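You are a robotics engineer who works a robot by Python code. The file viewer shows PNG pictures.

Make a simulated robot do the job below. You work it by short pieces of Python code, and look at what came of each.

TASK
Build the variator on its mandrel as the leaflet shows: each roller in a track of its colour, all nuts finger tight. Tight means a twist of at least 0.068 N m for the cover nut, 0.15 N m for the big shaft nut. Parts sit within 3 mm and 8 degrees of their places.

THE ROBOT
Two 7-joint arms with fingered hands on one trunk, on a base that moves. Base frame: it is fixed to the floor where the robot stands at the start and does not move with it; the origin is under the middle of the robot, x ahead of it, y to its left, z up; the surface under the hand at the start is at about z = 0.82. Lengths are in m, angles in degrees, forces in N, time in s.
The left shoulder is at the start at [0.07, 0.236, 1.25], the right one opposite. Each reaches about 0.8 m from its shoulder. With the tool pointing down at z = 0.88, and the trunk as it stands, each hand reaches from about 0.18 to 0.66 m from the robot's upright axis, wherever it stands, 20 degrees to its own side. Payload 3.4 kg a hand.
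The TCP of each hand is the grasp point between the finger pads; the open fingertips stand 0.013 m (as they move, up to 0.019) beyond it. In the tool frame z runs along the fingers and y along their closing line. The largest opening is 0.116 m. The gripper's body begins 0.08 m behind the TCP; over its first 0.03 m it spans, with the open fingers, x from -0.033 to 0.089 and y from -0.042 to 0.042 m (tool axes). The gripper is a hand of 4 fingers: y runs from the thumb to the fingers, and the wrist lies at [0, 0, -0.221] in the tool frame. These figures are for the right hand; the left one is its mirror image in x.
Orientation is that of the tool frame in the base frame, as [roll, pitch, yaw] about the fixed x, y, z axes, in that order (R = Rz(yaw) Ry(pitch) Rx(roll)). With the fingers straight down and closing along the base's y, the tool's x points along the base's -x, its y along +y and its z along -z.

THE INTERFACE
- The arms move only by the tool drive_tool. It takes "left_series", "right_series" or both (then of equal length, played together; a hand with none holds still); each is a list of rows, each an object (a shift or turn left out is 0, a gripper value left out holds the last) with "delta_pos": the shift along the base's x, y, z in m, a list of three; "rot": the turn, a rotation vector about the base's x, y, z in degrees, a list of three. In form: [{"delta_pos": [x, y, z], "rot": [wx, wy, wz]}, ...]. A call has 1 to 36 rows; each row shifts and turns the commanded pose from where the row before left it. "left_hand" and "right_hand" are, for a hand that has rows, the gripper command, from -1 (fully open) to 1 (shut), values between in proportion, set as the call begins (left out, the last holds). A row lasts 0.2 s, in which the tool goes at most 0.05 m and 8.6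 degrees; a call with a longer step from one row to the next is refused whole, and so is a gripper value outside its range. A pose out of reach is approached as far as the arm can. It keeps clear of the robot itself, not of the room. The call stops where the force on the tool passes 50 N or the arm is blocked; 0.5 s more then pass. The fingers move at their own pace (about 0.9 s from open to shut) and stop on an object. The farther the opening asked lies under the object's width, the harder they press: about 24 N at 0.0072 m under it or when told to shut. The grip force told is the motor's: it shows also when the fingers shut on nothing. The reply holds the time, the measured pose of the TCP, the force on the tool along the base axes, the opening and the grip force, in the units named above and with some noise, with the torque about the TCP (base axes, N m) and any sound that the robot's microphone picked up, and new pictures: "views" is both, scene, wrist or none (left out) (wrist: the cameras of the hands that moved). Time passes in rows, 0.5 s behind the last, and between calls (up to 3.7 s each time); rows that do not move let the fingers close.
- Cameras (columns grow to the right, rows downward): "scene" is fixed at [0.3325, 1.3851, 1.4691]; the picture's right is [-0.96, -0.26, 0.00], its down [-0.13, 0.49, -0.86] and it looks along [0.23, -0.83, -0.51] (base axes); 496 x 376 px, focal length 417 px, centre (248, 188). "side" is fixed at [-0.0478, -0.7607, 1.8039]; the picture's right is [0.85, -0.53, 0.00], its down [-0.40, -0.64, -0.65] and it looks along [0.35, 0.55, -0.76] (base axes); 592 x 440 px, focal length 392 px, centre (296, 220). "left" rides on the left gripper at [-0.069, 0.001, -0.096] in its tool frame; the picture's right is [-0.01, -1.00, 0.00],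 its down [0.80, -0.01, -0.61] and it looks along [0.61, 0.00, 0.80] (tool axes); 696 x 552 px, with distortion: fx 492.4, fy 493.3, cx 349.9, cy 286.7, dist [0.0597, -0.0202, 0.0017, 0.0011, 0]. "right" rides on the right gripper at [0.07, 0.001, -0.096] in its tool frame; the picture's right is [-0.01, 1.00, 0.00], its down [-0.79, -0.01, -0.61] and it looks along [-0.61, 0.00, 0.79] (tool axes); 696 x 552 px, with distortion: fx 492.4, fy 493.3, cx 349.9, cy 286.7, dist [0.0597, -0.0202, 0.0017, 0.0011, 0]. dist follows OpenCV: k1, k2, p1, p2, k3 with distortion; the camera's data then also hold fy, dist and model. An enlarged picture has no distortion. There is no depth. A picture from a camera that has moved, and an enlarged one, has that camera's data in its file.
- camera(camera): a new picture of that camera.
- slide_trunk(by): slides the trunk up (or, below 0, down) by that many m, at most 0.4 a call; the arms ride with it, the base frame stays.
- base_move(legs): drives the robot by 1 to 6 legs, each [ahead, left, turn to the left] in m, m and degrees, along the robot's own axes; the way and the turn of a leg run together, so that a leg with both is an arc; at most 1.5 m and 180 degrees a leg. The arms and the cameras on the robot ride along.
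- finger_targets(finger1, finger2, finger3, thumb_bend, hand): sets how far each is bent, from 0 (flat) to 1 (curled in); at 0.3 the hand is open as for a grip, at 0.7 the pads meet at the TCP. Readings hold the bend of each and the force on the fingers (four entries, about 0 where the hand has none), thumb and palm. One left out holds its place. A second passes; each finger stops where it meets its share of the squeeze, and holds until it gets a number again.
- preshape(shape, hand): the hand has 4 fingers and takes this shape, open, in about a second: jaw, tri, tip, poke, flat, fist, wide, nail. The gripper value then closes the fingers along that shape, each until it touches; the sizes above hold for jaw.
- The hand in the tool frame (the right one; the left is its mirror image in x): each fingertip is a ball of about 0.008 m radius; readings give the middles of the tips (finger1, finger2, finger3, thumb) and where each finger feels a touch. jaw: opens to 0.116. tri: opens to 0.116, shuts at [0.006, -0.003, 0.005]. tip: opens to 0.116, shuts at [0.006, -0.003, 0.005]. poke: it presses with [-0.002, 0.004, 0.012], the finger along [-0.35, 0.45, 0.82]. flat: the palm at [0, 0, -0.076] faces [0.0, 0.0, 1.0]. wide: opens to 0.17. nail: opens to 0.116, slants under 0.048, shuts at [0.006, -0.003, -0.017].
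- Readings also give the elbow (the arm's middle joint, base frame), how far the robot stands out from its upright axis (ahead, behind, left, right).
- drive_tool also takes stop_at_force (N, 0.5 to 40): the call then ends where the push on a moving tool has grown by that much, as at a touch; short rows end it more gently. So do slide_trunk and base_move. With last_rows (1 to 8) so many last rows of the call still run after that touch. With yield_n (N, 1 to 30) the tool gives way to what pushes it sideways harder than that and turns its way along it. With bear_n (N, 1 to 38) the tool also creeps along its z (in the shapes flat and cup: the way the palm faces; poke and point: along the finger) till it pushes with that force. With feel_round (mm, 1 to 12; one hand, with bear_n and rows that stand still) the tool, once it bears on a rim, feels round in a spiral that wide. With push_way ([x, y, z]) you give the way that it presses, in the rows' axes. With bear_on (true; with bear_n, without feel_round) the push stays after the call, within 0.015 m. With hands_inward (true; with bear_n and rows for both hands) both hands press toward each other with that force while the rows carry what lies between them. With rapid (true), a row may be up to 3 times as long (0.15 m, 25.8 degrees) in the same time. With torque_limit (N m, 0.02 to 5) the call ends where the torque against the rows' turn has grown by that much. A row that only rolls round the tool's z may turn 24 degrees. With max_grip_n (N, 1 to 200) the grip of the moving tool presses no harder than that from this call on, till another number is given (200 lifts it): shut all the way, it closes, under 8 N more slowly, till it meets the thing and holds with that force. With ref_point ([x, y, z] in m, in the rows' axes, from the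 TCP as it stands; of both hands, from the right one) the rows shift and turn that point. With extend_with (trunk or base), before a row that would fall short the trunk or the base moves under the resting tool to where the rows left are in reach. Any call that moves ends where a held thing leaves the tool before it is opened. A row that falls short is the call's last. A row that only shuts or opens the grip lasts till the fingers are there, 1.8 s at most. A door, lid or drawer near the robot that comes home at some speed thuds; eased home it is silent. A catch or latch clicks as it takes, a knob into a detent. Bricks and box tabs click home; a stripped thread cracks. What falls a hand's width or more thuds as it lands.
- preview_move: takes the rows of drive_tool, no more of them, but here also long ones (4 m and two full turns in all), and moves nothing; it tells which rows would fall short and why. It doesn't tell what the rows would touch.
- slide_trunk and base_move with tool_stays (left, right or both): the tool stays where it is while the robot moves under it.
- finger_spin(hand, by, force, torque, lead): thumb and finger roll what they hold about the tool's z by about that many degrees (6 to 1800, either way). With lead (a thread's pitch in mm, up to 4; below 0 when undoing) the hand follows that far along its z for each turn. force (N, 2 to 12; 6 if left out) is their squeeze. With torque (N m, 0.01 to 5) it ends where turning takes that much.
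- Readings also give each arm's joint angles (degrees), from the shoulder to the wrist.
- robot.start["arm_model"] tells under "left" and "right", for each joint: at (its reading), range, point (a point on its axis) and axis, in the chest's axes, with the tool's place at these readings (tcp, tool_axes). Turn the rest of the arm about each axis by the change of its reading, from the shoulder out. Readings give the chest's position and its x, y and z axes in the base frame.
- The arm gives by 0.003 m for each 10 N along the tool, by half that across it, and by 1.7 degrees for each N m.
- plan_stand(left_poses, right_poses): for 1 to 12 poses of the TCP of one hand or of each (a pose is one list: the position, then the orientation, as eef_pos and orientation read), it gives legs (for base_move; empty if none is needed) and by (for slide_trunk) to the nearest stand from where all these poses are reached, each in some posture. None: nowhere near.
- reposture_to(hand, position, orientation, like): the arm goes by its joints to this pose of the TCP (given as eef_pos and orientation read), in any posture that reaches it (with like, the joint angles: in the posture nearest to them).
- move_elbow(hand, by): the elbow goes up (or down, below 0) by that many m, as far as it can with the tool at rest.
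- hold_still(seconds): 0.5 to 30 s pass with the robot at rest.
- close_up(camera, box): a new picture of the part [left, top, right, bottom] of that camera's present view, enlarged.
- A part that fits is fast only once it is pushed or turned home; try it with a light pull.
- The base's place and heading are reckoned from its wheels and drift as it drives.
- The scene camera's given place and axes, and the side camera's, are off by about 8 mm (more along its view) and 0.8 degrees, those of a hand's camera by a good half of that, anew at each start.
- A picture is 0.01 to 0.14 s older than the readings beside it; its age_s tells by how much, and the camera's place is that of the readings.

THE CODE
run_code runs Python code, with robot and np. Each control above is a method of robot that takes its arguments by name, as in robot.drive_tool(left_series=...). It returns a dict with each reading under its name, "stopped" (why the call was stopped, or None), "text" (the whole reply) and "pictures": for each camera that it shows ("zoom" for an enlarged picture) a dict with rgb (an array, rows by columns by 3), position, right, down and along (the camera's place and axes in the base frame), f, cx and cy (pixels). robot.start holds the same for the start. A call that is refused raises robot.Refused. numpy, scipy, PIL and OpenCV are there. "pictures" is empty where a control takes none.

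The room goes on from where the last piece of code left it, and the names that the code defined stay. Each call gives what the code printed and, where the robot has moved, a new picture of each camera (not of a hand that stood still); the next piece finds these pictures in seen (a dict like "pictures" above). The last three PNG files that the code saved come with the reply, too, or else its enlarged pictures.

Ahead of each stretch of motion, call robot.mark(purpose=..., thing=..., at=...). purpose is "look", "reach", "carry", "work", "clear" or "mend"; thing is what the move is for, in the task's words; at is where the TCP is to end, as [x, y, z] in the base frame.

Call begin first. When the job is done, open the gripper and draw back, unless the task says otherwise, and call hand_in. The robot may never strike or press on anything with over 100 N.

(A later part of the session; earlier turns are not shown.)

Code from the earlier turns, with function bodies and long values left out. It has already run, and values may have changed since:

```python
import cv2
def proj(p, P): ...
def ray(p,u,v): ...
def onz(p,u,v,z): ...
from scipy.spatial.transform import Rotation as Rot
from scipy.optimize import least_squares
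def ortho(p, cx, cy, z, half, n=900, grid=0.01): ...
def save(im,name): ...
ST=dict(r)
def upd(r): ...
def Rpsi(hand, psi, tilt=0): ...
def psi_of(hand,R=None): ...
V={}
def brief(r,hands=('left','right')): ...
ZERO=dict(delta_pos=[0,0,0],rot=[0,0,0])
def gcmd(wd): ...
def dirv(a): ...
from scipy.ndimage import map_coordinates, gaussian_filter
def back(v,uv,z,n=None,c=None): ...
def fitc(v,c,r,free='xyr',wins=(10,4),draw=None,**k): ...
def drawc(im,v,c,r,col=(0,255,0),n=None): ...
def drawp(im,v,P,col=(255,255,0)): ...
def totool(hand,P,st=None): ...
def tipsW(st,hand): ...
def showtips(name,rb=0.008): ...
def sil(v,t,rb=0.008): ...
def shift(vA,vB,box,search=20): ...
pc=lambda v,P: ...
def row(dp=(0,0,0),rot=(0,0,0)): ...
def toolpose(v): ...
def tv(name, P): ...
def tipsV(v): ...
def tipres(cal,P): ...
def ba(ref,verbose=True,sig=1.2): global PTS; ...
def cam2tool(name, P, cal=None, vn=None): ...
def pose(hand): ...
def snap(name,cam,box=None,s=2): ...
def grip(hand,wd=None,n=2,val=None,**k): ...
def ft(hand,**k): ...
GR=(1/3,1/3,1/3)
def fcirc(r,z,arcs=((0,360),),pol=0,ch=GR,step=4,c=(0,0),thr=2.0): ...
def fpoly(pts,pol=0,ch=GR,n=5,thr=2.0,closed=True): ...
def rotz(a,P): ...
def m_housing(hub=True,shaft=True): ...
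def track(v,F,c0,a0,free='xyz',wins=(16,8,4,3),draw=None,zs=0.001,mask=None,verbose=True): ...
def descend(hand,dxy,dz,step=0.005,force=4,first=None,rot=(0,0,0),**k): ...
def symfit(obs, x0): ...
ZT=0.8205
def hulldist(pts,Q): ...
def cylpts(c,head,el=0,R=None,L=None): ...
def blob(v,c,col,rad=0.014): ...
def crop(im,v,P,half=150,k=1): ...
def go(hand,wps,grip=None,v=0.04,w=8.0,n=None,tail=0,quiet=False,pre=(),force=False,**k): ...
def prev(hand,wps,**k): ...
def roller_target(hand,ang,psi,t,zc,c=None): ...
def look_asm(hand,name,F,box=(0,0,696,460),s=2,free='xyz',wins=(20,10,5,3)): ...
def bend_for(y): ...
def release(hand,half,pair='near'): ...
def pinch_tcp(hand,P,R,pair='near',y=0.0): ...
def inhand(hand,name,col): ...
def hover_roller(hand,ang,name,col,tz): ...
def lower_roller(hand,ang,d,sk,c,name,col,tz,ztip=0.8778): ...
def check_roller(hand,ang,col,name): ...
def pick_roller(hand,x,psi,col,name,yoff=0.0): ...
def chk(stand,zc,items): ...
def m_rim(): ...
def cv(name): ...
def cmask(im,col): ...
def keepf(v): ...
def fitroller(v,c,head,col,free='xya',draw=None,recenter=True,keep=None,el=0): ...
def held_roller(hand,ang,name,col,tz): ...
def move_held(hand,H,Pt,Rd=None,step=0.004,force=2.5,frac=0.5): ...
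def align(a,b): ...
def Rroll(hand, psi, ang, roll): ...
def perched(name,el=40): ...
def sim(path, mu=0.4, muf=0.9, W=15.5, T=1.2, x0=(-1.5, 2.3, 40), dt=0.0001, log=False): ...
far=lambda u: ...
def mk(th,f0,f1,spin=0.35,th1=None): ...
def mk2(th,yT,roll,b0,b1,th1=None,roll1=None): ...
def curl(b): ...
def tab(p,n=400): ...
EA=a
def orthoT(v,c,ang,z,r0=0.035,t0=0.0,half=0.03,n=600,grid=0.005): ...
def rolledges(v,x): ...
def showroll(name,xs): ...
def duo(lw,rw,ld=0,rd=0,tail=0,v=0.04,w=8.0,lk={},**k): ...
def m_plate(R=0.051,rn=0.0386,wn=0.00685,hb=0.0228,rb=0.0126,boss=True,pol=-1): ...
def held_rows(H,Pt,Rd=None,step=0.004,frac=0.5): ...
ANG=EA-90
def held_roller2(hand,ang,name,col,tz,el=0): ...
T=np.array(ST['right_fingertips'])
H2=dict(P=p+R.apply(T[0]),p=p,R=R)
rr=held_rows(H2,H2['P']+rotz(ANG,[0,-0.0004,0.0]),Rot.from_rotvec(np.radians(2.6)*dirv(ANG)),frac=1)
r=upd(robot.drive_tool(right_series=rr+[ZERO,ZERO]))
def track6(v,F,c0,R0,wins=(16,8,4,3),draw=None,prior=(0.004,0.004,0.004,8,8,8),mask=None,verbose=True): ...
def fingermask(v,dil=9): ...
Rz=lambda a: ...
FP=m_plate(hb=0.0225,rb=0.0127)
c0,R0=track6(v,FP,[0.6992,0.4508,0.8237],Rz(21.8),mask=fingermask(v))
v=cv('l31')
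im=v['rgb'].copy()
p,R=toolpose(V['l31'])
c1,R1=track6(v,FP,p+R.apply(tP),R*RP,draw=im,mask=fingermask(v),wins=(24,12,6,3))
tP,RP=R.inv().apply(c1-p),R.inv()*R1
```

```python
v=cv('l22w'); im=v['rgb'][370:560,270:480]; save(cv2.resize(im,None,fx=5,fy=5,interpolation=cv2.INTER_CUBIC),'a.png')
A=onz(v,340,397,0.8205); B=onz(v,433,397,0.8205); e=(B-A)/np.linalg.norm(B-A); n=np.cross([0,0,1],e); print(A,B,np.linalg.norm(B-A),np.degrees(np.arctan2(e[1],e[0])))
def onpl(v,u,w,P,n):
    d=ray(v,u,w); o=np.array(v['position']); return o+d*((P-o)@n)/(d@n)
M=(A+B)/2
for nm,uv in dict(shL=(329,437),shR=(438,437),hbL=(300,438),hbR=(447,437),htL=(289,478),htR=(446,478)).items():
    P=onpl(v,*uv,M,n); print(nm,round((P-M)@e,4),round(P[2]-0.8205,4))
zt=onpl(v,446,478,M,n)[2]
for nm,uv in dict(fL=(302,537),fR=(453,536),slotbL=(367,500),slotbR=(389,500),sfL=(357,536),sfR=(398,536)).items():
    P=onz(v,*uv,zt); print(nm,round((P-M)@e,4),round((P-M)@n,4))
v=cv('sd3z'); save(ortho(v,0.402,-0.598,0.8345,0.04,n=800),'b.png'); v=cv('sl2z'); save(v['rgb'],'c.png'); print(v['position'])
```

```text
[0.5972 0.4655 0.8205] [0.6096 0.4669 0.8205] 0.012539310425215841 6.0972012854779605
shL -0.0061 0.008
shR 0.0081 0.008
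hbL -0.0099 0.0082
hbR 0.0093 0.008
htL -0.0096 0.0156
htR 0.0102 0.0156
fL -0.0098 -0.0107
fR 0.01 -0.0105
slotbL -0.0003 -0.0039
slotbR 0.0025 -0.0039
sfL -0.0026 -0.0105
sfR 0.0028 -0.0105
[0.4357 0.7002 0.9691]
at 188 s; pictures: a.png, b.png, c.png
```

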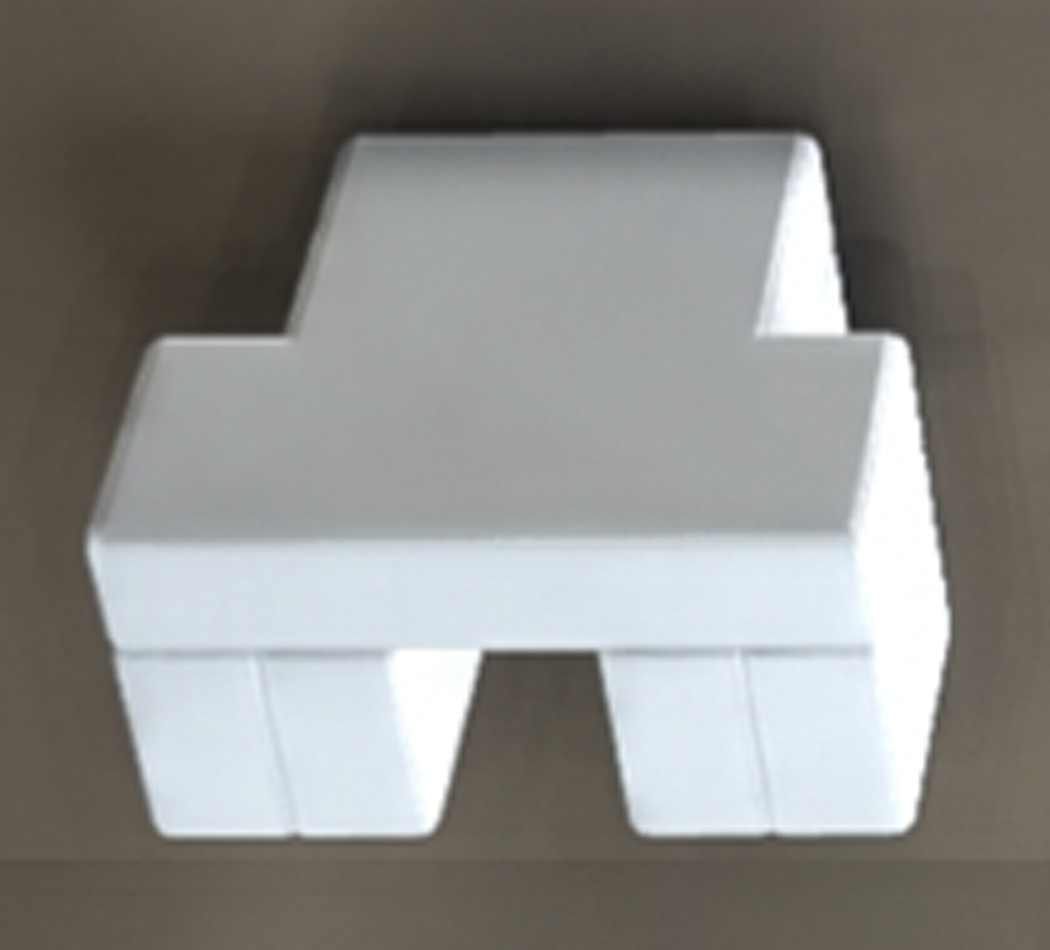

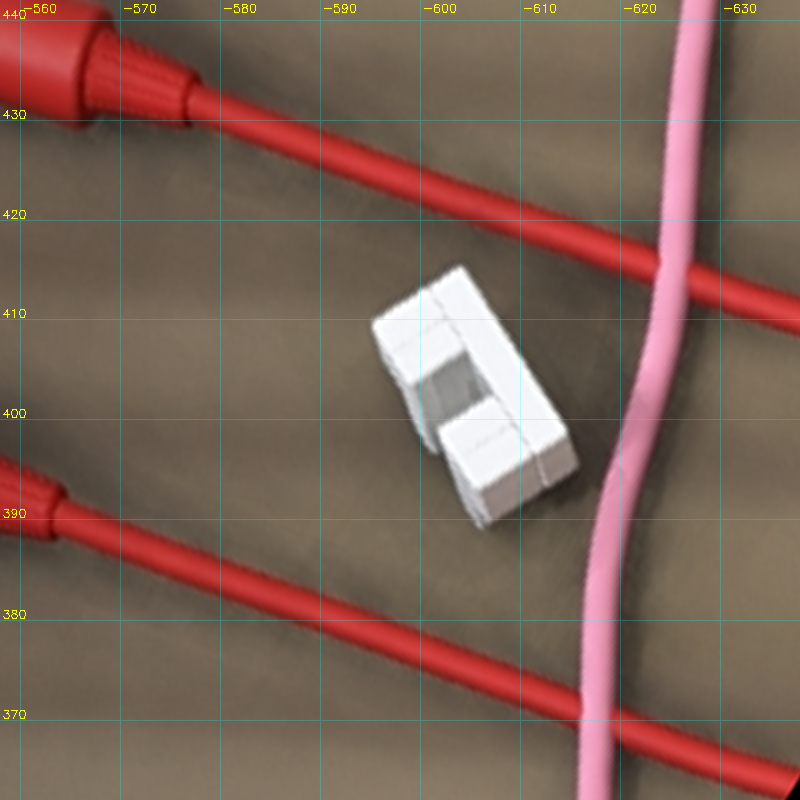

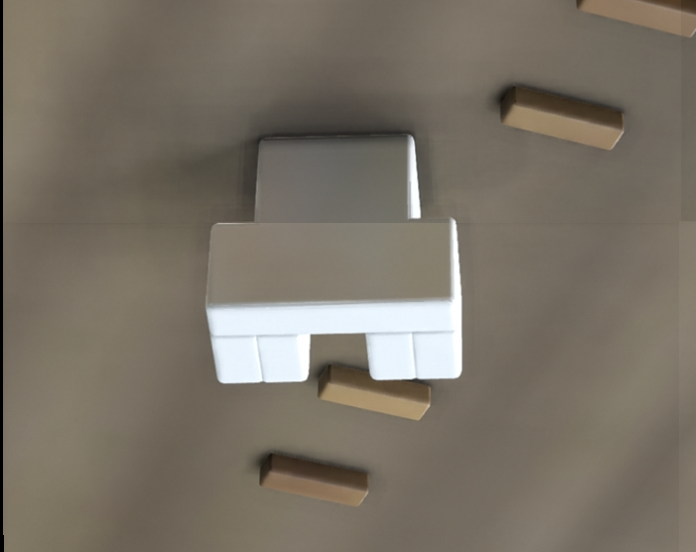

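```python
def tool_for(c,Rm,t,Rin):
    Rt=Rm*Rin.inv(); return np.asarray(c)-Rt.apply(t),Rt
ASM=np.array([0.4838,0.0988,0.0])
TP,RT=tool_for(ASM+[0,0,0.930],Rz(EA-60),tP,RP); print(TP,RT.as_euler('xyz',degrees=True),psi_of('left',RT))
Rs=Rpsi('right',123); GS=pinch_tcp('right',[0.402,-0.607,0.834],Rs)
robot.mark(purpose='carry',thing='ramp plate',at=[round(float(q),3) for q in TP-[0,0,0.05]])
p,R=pose('right'); pl,Rl=pose('left')
rw=[(p+rotz(ANG,[0,0.001,0.01]),None),(p+rotz(ANG,[0,0.001,0.035]),Rroll('right',145,ANG,4)),(p+[-0.003,-0.008,0.07],Rpsi('right',144)),((0.43,-0.14,0.98),Rpsi('right',137)),((0.385,-0.48,0.95),Rpsi('right',126)),(GS+[0,0.004,0.07],Rs),(GS+[0,0,0.04],Rs)]
lw=[((0.53,0.19,0.975),Rpsi('left',258)),(TP+[0.002,0.005,0.016],RT),(TP,RT)]
duo(lw,rw,ld=7,tail=1,v=0.043)
snap('l32','left',[0,0,696,552],s=2); v=cv('l32'); save(v['rgb'],'a.png')
snap('r56','right',[232,46,464,230],s=3); save(cv('r56')['rgb'],'b.png')
```

```text
[0.4784 0.0796 0.9508] [ 178.8033    1.6582 -105.8025] -105.80245502671627
left [0.4765, 0.0768, 0.9512] [178.8, 1.9, -105.6] psi -105.6 F [0.4, -0.3, -2.5] M [-0.02, 0.04, 0.02] w 0.0203 gf 6.7 q [85.8, 36.3, -101.0, 115.8, -98.5, 81.4, 75.2]
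right [0.3941, -0.5916, 0.8778] [-179.8, -0.2, -56.9] psi 123.1 F [-0.6, -0.3, -0.1] M [0.0, 0.03, 0.0] w 0.0172 gf 0.2 q [75.2, 77.8, -102.0, 67.9, -82.5, 64.0, -54.7]
  > left_touch: [[-0.0185, 0.0122, 0.0045], -, -, [-0.018, -0.0114, 0.0041]]
  > left joints allow a turn about the tool's z of: [240.0, -100.0]
  > right joints allow a turn about the tool's z of: [220.0, -110.0]
at 194 s; pictures: scene, right, left, side, a.png, b.png
```

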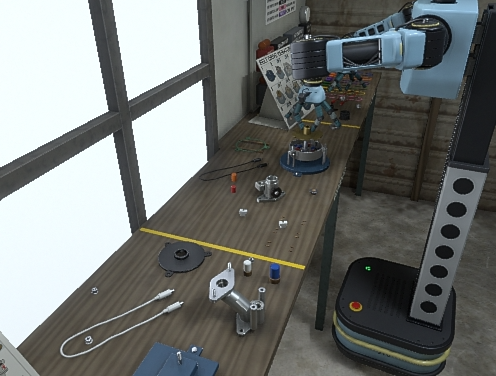

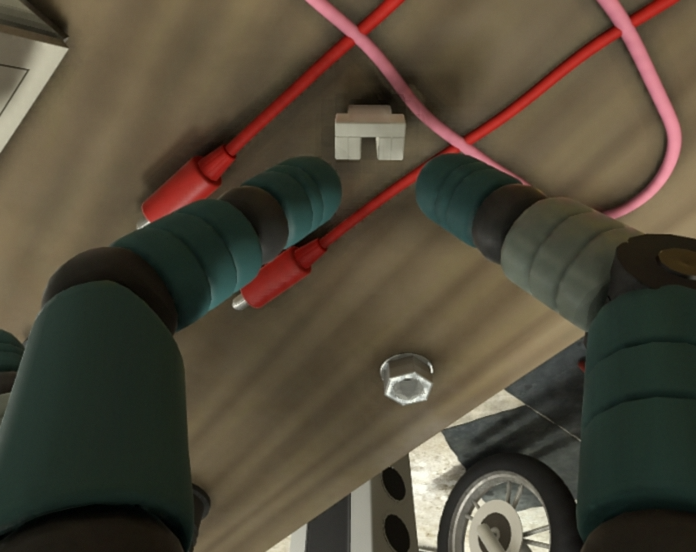

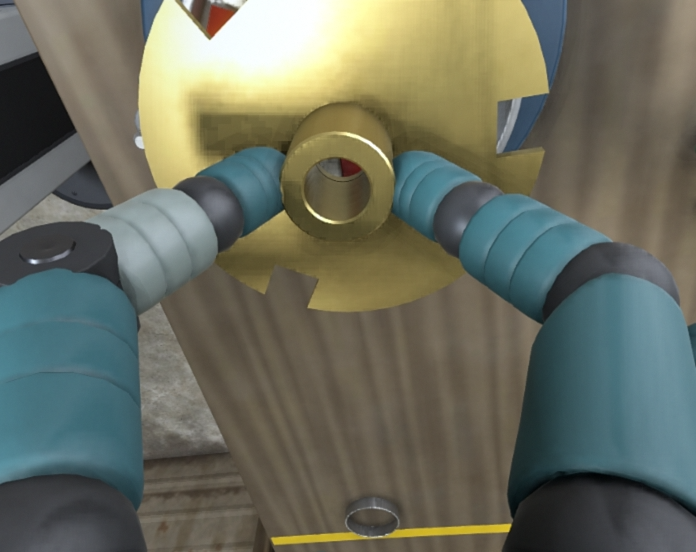

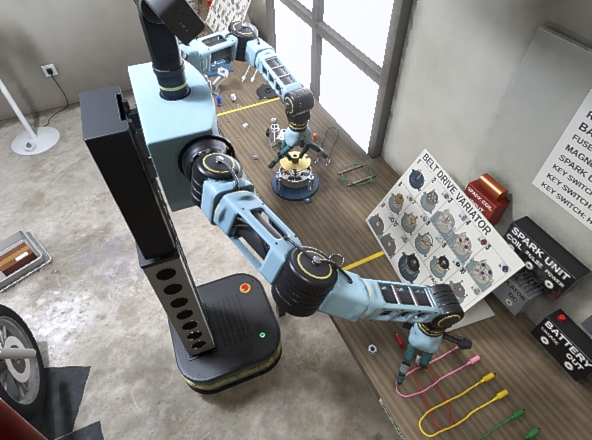

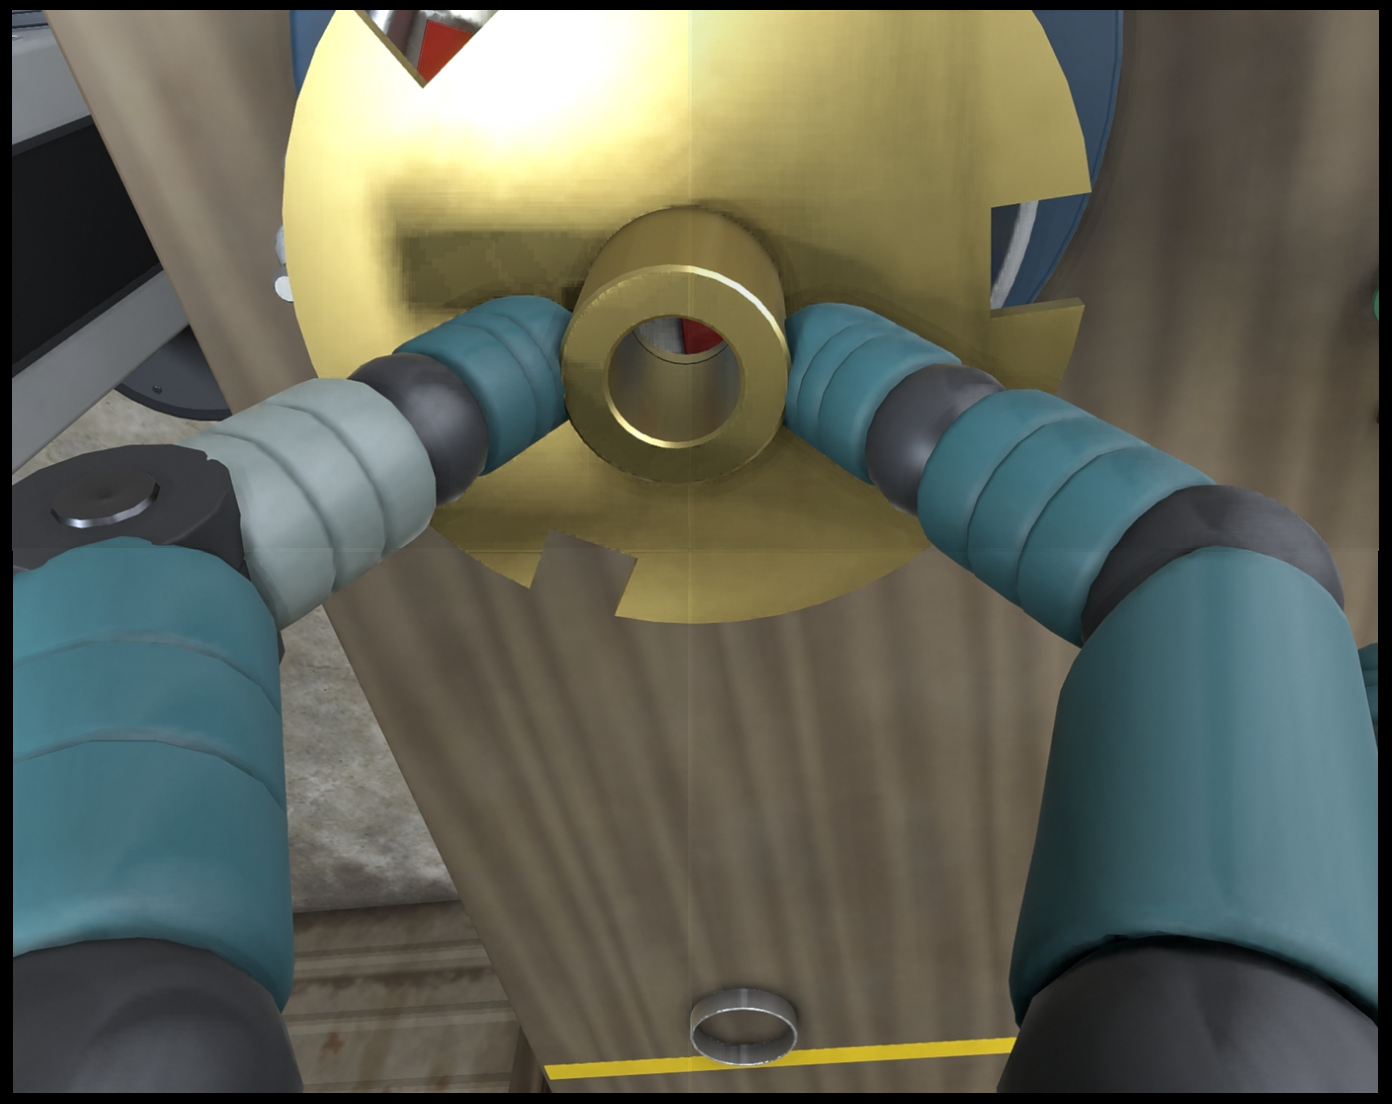

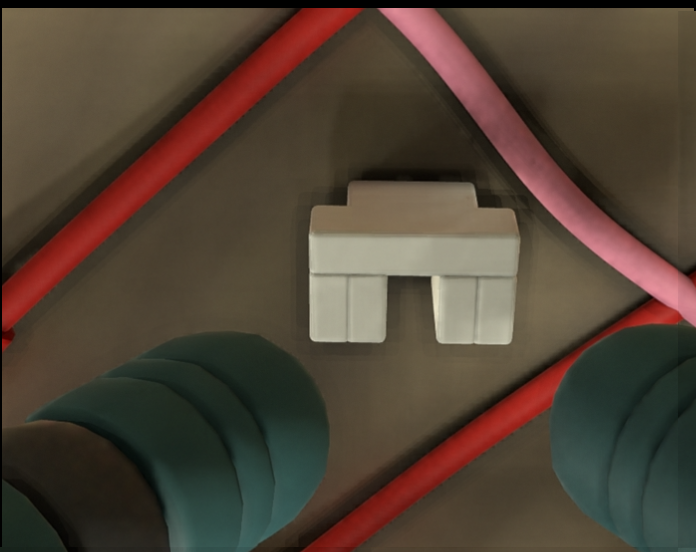

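```python
snap('sdB','side',[262,135,328,205],s=6); snap('scB','scene',[275,110,341,180],s=6)
ims=[]
def m_rim():
    F=[fcirc(0.0558,0.8856,arcs=[(12+120*k,108+120*k) for k in range(3)],step=4,thr=3),fcirc(0.0528,0.8856,step=4,thr=3)]
    return F
for n in ('sdB','scB'):
    v=cv(n); im=v['rgb'].copy()
    c,a=track(v,m_housing(hub=False,shaft=False)+m_rim(),ASM,EA,free='xy',wins=(5,3,2),draw=im)
    p,R=pose('left'); c1,R1=track6(v,[FP[0]]+FP[1:4],p+R.apply(tP),R*RP,draw=im,wins=(8,4,3),prior=(0.004,0.004,0,1,1,3))
    print(n,c1-c,v['position']); ims.append(cv2.resize(im,None,fx=2,fy=2,interpolation=cv2.INTER_CUBIC))
save(np.hstack(ims),'a.png')
v=cv('l32'); im=v['rgb'].copy(); p,R=toolpose(V['l32']); c1,R1=track6(v,FP,p+R.apply(tP),R*RP,draw=im,mask=fingermask(v),wins=(12,6,3)); print('in tool',R.inv().apply(c1-p))
for k in range(3): drawc(im,v,ASM+0.065*dirv(EA+120*k)+[0,0,0.902],0.0024,(255,0,0))
drawc(im,v,ASM+[0,0,0.8856],0.0558,(255,0,0)); drawc(im,v,ASM+[0,0,0.8856],0.0528,(255,0,0))
for f in m_housing(hub=False,shaft=False):
    for q in proj(v,rotz(EA,f['P'])+ASM): cv2.circle(im,(int(q[0]),int(q[1])),1,(0,255,255),-1)
save(im[:650,200:1200],'b.png')
```

```text
track [ 0.4812  0.0991  0.     54.3721] inl 141/146 med 0.32
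track6 [0.4785 0.0945 0.9308] ang -5.3 lean(x,y) -1.2 -0.8 inl 102/112 med 0.50
sdB [-0.0027 -0.0046  0.9308] [-0.044  -0.7605  1.8007]
track [ 0.4812  0.097   0.     54.3721] inl 160/170 med 0.27
track6 [0.4795 0.0995 0.9308] ang -5.0 lean(x,y) -0.4 1.0 inl 61/71 med 0.31
scB [-0.0017  0.0025  0.9308] [0.3309 1.3838 1.4675]
track6 [0.4828 0.0961 0.9308] ang -5.8 lean(x,y) -0.3 1.0 inl 92/111 med 0.69
in tool [-0.0194 -0.0004  0.0213]
at 194 s; pictures: a.png, b.png
```

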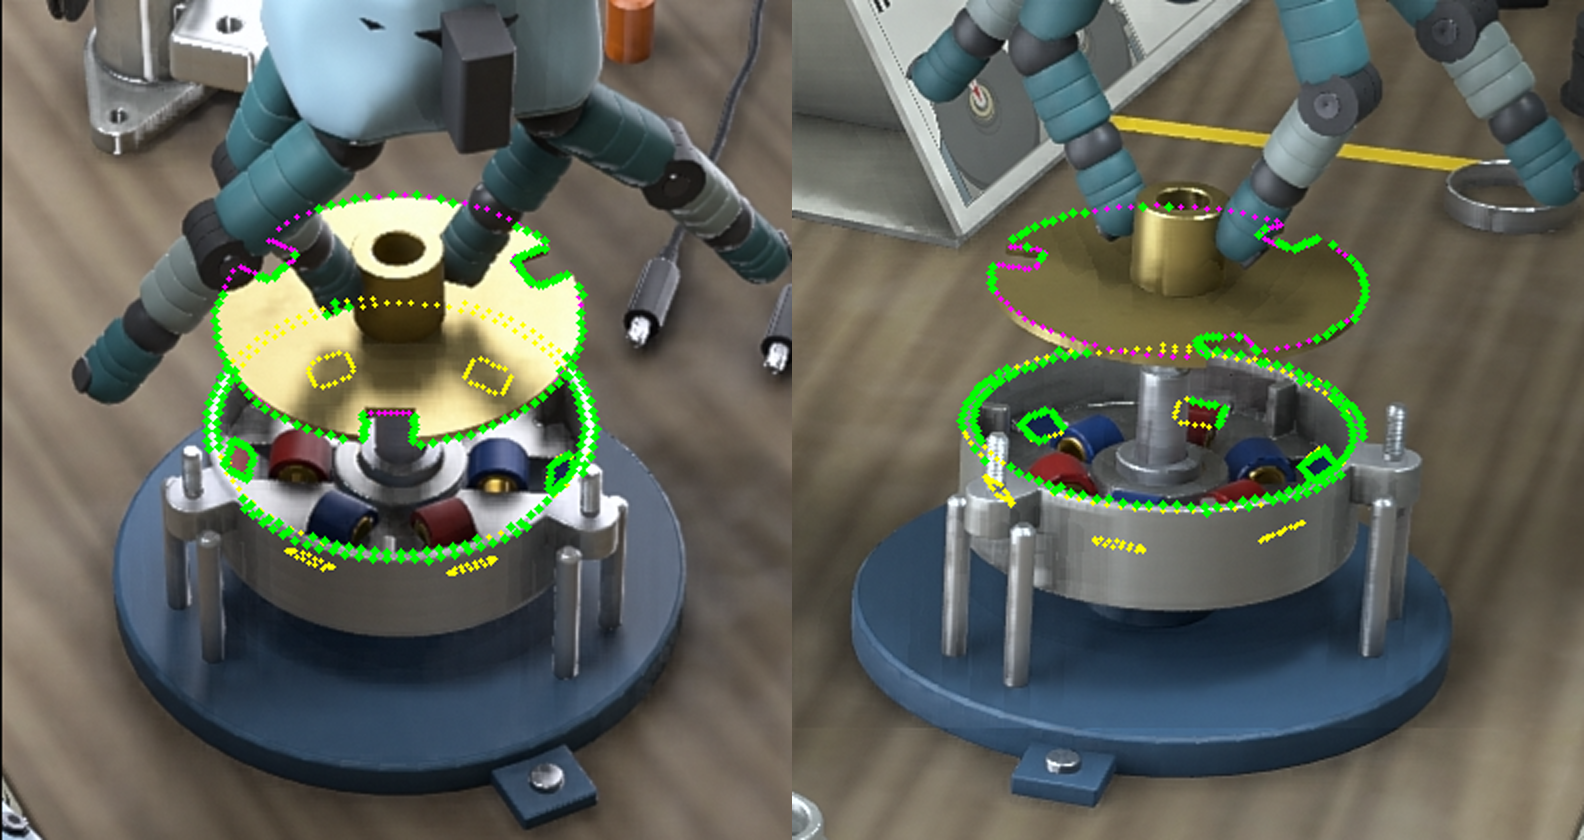

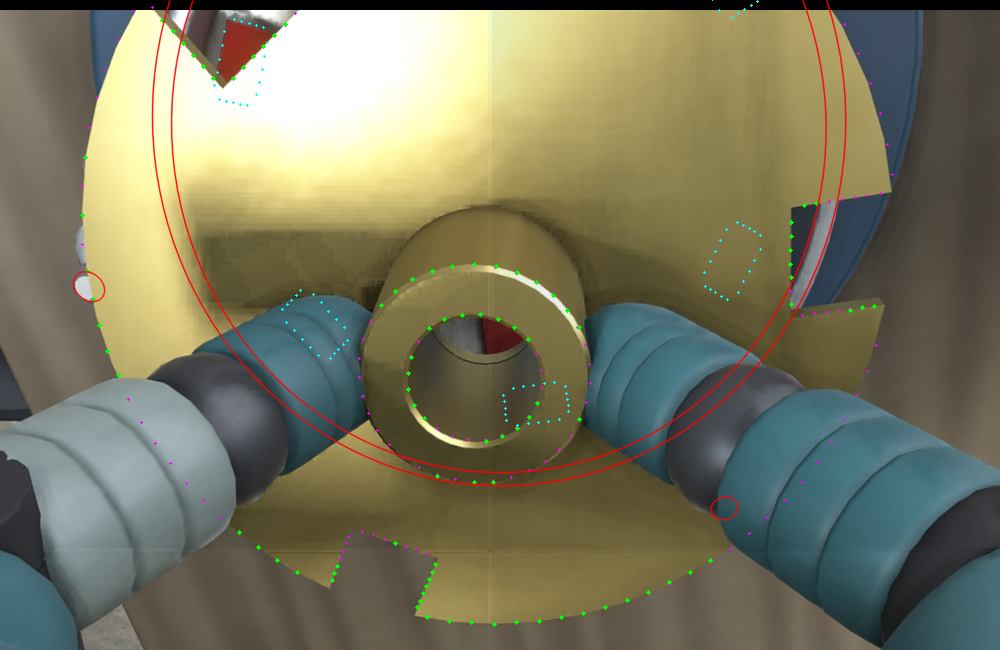

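```python
p,R=pose('left'); H=dict(P=c1.copy(),p=toolpose(V['l32'])[0],R=R)
Rd=Rz(0.2)*align(R1.apply([0,0,1.]),np.array([0,0,1.]))
rv=np.degrees(Rd.as_rotvec()); arm=H['p']-H['P']; d=np.array([0.0011,0.0026,-0.002])+Rd.apply(arm)-arm; print(rv,d)
rows=[row(d,rv)]+[row([0,0,-0.0043])]*12
r=upd(robot.drive_tool(left_series=rows,stop_at_force=4.5)); brief(r,('left',)); print(r['left_finger forces'],r['left_fingertips'])
snap('l33','left',[0,0,696,552],s=2); v=cv('l33'); im=v['rgb'].copy(); p,R=toolpose(V['l33']); c1,R1=track6(v,FP,p+R.apply(tP),R*RP,draw=im,mask=fingermask(v),wins=(16,8,4,3)); print('in tool',R.inv().apply(c1-p)); save(im,'a.png')
```

```text
[0.9757 0.3346 0.2   ] [ 0.0013  0.0022 -0.0023]
STOPPED: stopped in row 13 (left hand): the force on the tool changed by as much as was asked; the commanded pose now lies on the row's line, as far along as the tool got
left [0.479, 0.0773, 0.9005] [178.2, 2.6, -105.6] psi -105.6 F [-0.9, 1.2, 0.2] M [-0.02, 0.02, 0.05] w 0.0201 gf 8.0 q [80.8, 34.2, -104.6, 111.2, -103.7, 77.6, 74.4]
  > left_touch: [[-0.0198, 0.0122, 0.0048], -, -, [-0.0178, -0.0125, 0.0044]]
  > left joints allow a turn about the tool's z of: [240.0, -100.0]
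  > stopped in row 13 (left hand): the force on the tool changed by as much as was asked; the commanded pose now lies on the row's line, as far along as the tool got
[7.8, 0.0, 0.1, 0.0, 7.2, 0.1] [[-0.0192, 0.0184, 0.0047], [0.0194, 0.0923, -0.0104], [0.0194, -0.0919, -0.0116], [-0.0188, -0.0173, 0.0047]]
track6 [0.4848 0.0972 0.8809] ang -6.1 lean(x,y) 0.6 -0.2 inl 93/124 med 0.67
in tool [-0.0191 -0.0005  0.0213]
at 197 s; pictures: scene, left, side, a.png
```

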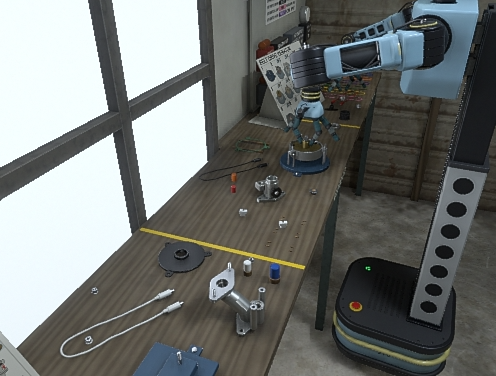

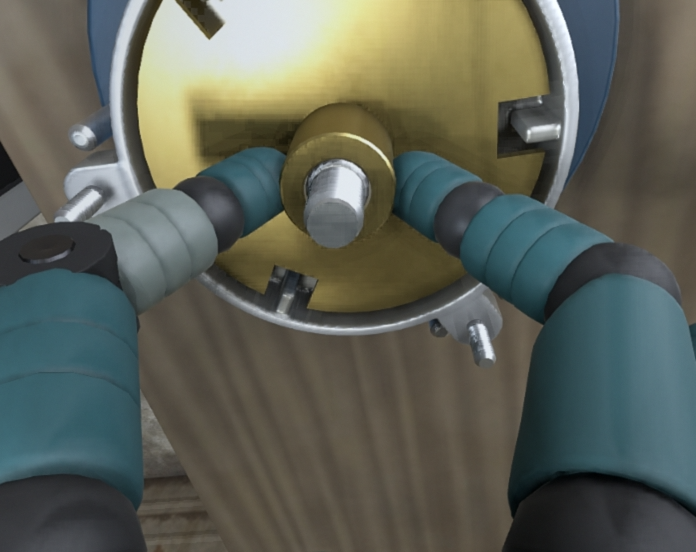

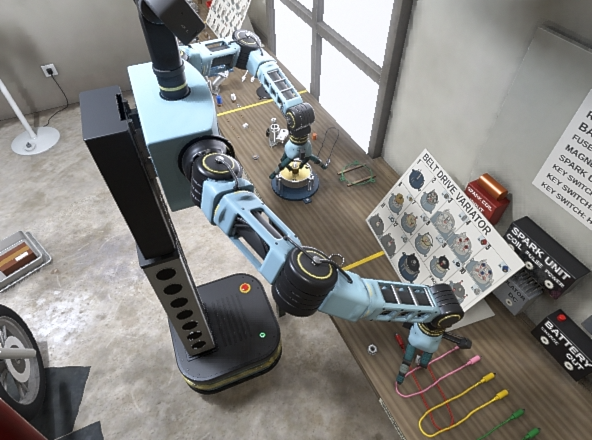

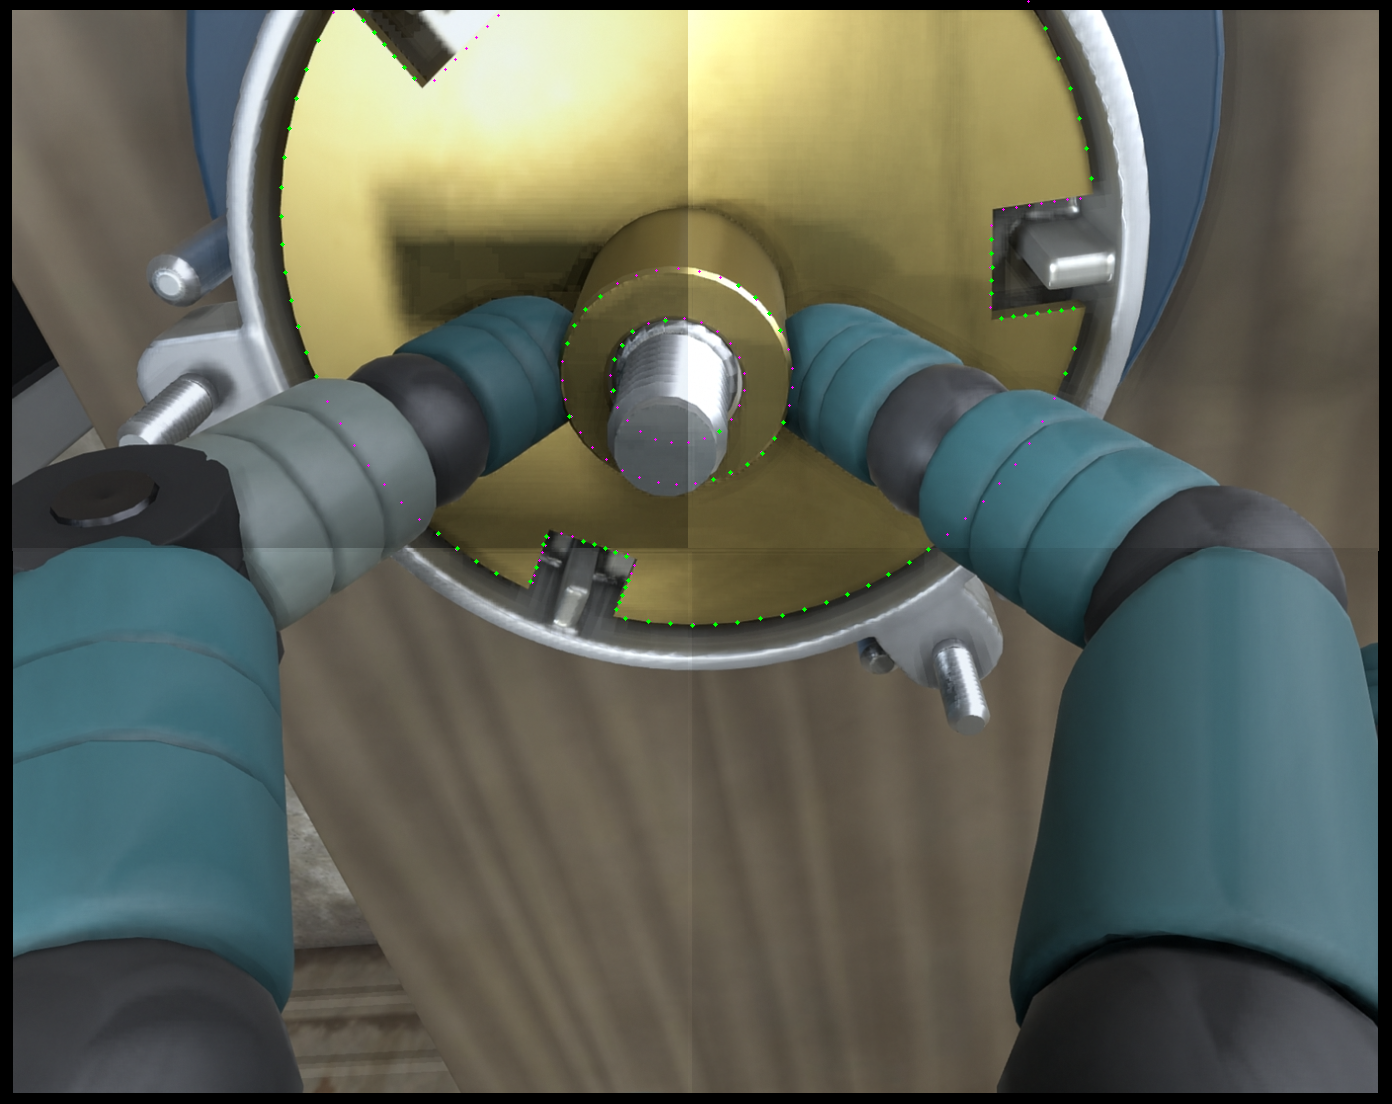

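```python
def m_top(ribs=True,zr=0.8856):
    F=[fcirc(0.0558,zr,arcs=[(12+120*k,108+120*k) for k in range(3)],step=3,thr=3,pol=-1)]
    for k in range(3): F.append(fcirc(0.0024,0.902,c=tuple(0.065*dirv(120*k)[:2]),step=30,thr=3))
    return F
v=cv('l33'); im=v['rgb'].copy(); c,a=track(v,m_top(),ASM,EA,free='xyza',wins=(12,6,3),draw=im)
print('plate rel',c1-c)
ims=[]
for k in (0,2):
    for z in (c1[2]-c[2],0.8850):
        ims.append(orthoT(v,c,a-60+120*k,z,r0=0.046,half=0.013,n=400,grid=0.002))
save(np.hstack(ims),'b.png'); save(im,'a.png')
```

```text
track [ 0.4847  0.0968  0.0001 54.0427] inl 59/60 med 0.36
plate rel [0.0002 0.0004 0.8807]
at 197 s; pictures: b.png, a.png
```

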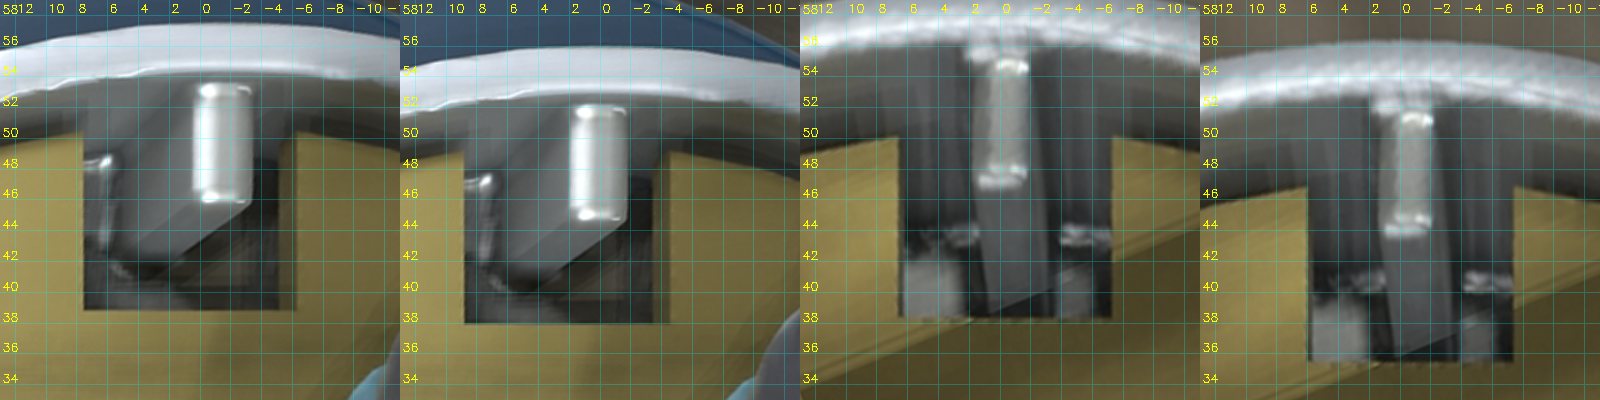

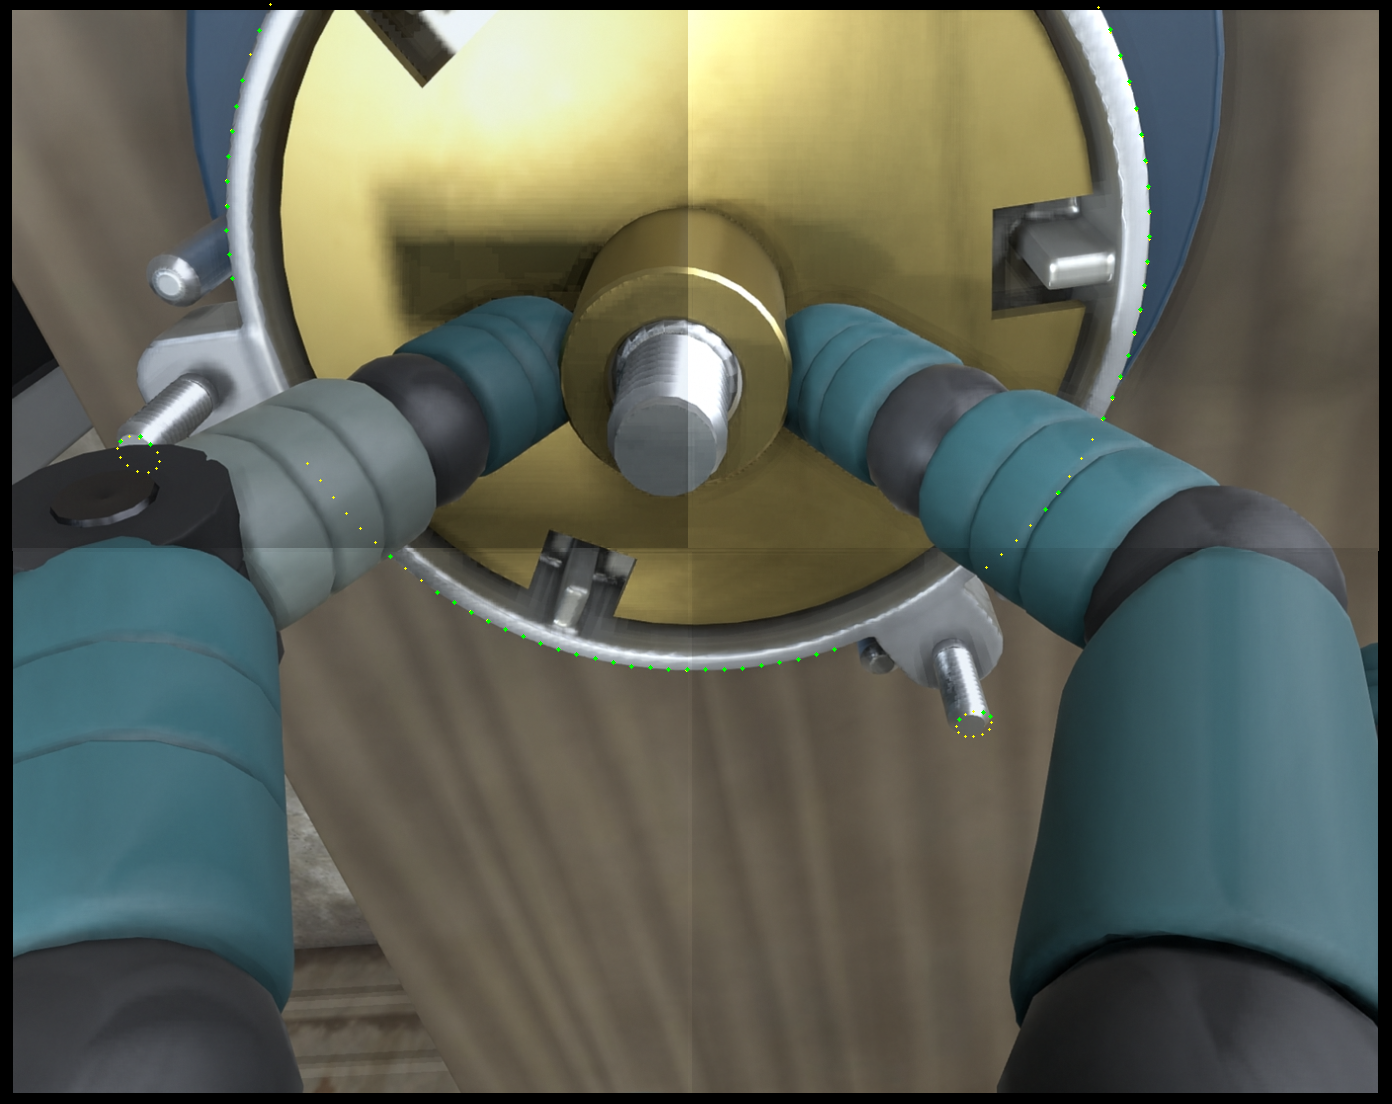

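```python
robot.mark(purpose='clear',thing='ramp plate',at=[0.479,0.077,0.90])
ft('left',finger1=0.595,thumb_bend=0.595)
def fseg(a,b,N,n=6,pol=0,thr=2.5,ch=GR):
    a,b=np.array(a,float),np.array(b,float); s=(np.arange(n)+1)/(n+1)
    return dict(P=a+np.outer(s,b-a),T=np.tile((b-a)/np.linalg.norm(b-a),(n,1)),N=np.tile(np.array(N,float),(n,1)),pol=pol,ch=ch,thr=thr)
SH_,SW,SD,SF,SB,SS,SZ=0.0156,0.00985,0.0105,0.0063,0.0039,0.0027,0.008
def m_slider(back=True,pol=-1):
    F=[]
    for s in (1,-1):
        F+=[fseg([0,s*SW,SH_],[SD,s*SW,SH_],[0,s,0],n=7,pol=pol),fseg([SD,s*SW,SH_],[SD,s*SS,SH_],[1,0,0],pol=pol),fseg([SB,s*SS,SH_],[SD,s*SS,SH_],[0,-s,0],n=4)]
        if back: F+=[fseg([0,s*SW,SZ],[0,s*(SF+0.001),SZ],[0,0,-1],n=3,pol=pol),fseg([0,s*SW,SZ],[0,s*SW,SH_],[0,s,0],n=3,pol=pol),fseg([0,s*SF,0],[0,s*SF,SZ],[0,s,0],n=4,pol=pol)]
    F+=[fseg([SB,-SS,SH_],[SB,SS,SH_],[1,0,0],n=3,pol=pol),fseg([0,-SW,SH_],[0,SW,SH_],[-1,0,0],n=9)]
    if back: F+=[fseg([0,-SF,0],[0,SF,0],[0,0,-1],n=8,pol=pol)]
    return F
FS=m_slider()
v=cv('r56'); im=v['rgb'].copy(); P0=onz(v,415,235,ZT+SH_); print(P0)
cS,RS_=track6(v,FS,P0-[0,0,SH_],Rz(122),prior=(0.004,0.004,0.002,0,0,8),draw=im,wins=(10,5,3)); save(cv2.resize(im[130:400,250:580],None,fx=3,fy=3,interpolation=cv2.INTER_CUBIC),'a.png')
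cS,RS_=track6(v,FS,P0-[0,0,SH_],Rz(122),prior=(0.004,0.004,0,0,0,8),wins=(10,5,3))
save(ortho(v,cS[0],cS[1],0.826,0.03,n=600),'b.png')
```

```text
left [0.4789, 0.0807, 0.9006] [178.2, 2.6, -105.6] psi -105.6 F [-0.7, 0.0, -0.2] M [0.02, 0.0, 0.03] w 0.0337 gf 0.1 q [80.7, 34.6, -104.7, 111.4, -103.9, 77.4, 74.2]
[[-0.0186, 0.0244, 0.0045], [0.0194, 0.0923, -0.0104], [0.0194, -0.0919, -0.0116], [-0.0194, -0.0244, 0.0057]] [0.1, 0.0, 0.0, 0.0, 0.0, 0.1] [0.59, 0.0, 0.01, 0.59]
[ 0.4035 -0.6087  0.8361]
track6 [ 0.404  -0.6092  0.8223] ang 121.8 lean(x,y) 0.0 0.0 inl 56/70 med 0.53
track6 [ 0.4034 -0.6086  0.8205] ang 121.7 lean(x,y) 0.0 0.0 inl 37/62 med 0.98
at 199 s; pictures: scene, left, side, a.png, b.png
```

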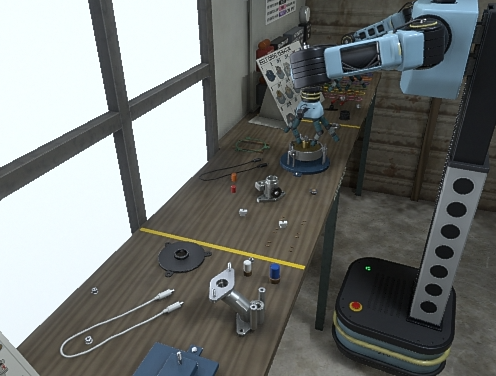

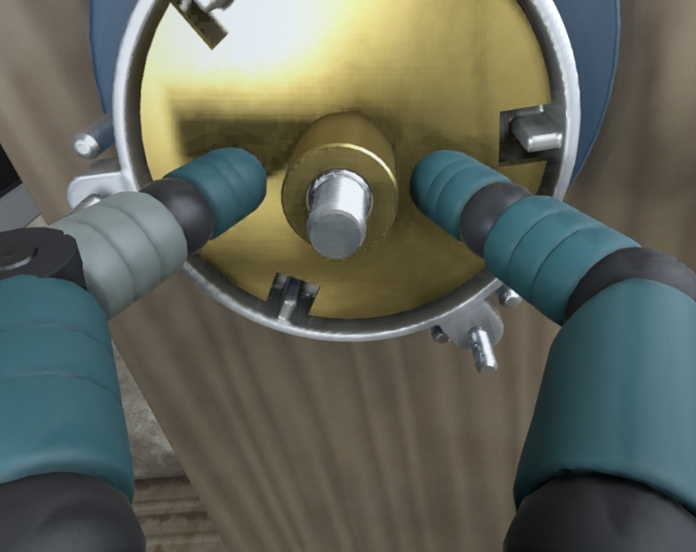

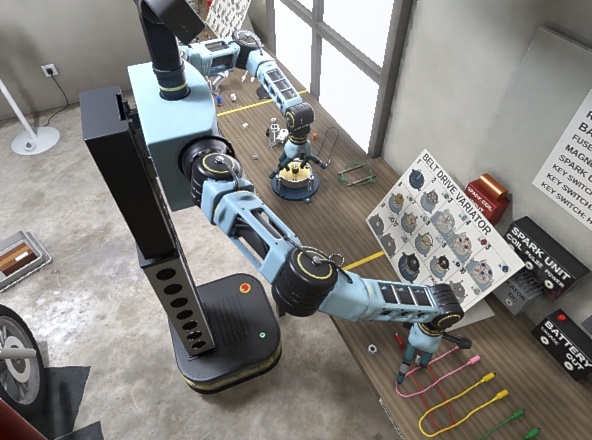

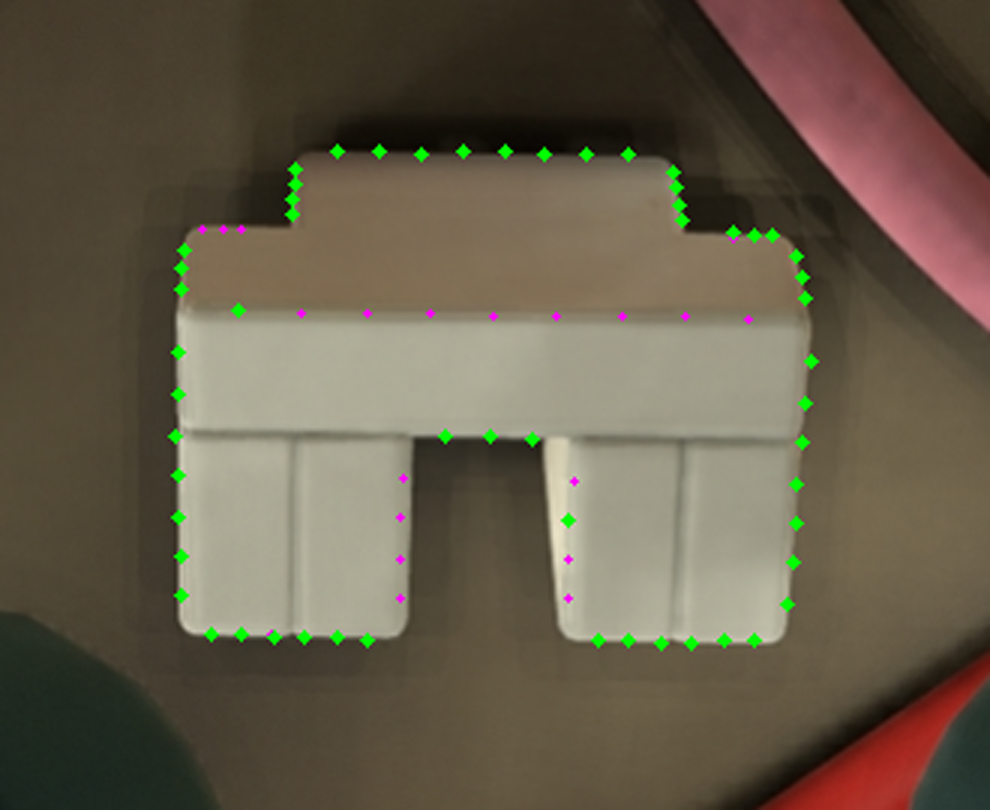

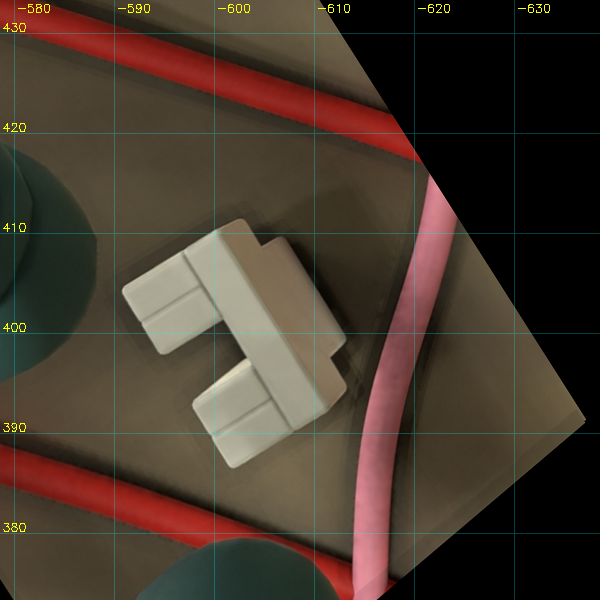

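```python
SH_,SW,SD,SF,SB,SS,SZ=0.0158,0.010,0.0106,0.00635,0.004,0.0025,0.0081; FS=m_slider()
v=cv('r56'); cS3,RS3=track6(v,FS,cS,Rz(122),prior=(0.004,0.004,0,0,0,8),wins=(6,4,3))
v=cv('l22w'); cS1,RS1=track6(v,FS,[0.6034,0.4662,0.8205],Rz(-84),prior=(0.004,0.004,0,0,0,8),wins=(6,4,3))
v=cv('sl2z'); P0=onz(v,336,136,0.8205); Q=onz(v,412,135,0.8205); print(P0,np.degrees(np.arctan2(*(Q-P0)[1::-1]))-90)
cS2,RS2=track6(v,FS,P0,Rz(np.degrees(np.arctan2(*(Q-P0)[1::-1]))-90),prior=(0.004,0.004,0,0,0,8),wins=(8,4,3))
snap('scC','scene',[215,160,325,260],s=6); snap('sdC','side',[235,100,325,170],s=6)
a=ortho(cv('scC'),0.54,0.42,0.845,0.12,n=720,grid=0.02); b=ortho(cv('sdC'),0.54,0.42,0.845,0.12,n=720,grid=0.02); save(np.hstack([a,b]),'a.png')
save(np.hstack([cv('scC')['rgb'],cv2.resize(cv('sdC')['rgb'],(771,600))]),'b.png')
```

```text
track6 [ 0.4036 -0.6088  0.8205] ang 121.7 lean(x,y) 0.0 0.0 inl 58/72 med 0.79
track6 [0.6035 0.4664 0.8205] ang -83.6 lean(x,y) 0.0 0.0 inl 53/62 med 0.49
[0.4834 0.4947 0.8205] -72.72986782127461
track6 [0.4835 0.4949 0.8205] ang -72.0 lean(x,y) 0.0 0.0 inl 54/63 med 0.44
at 199 s; pictures: a.png, b.png
```

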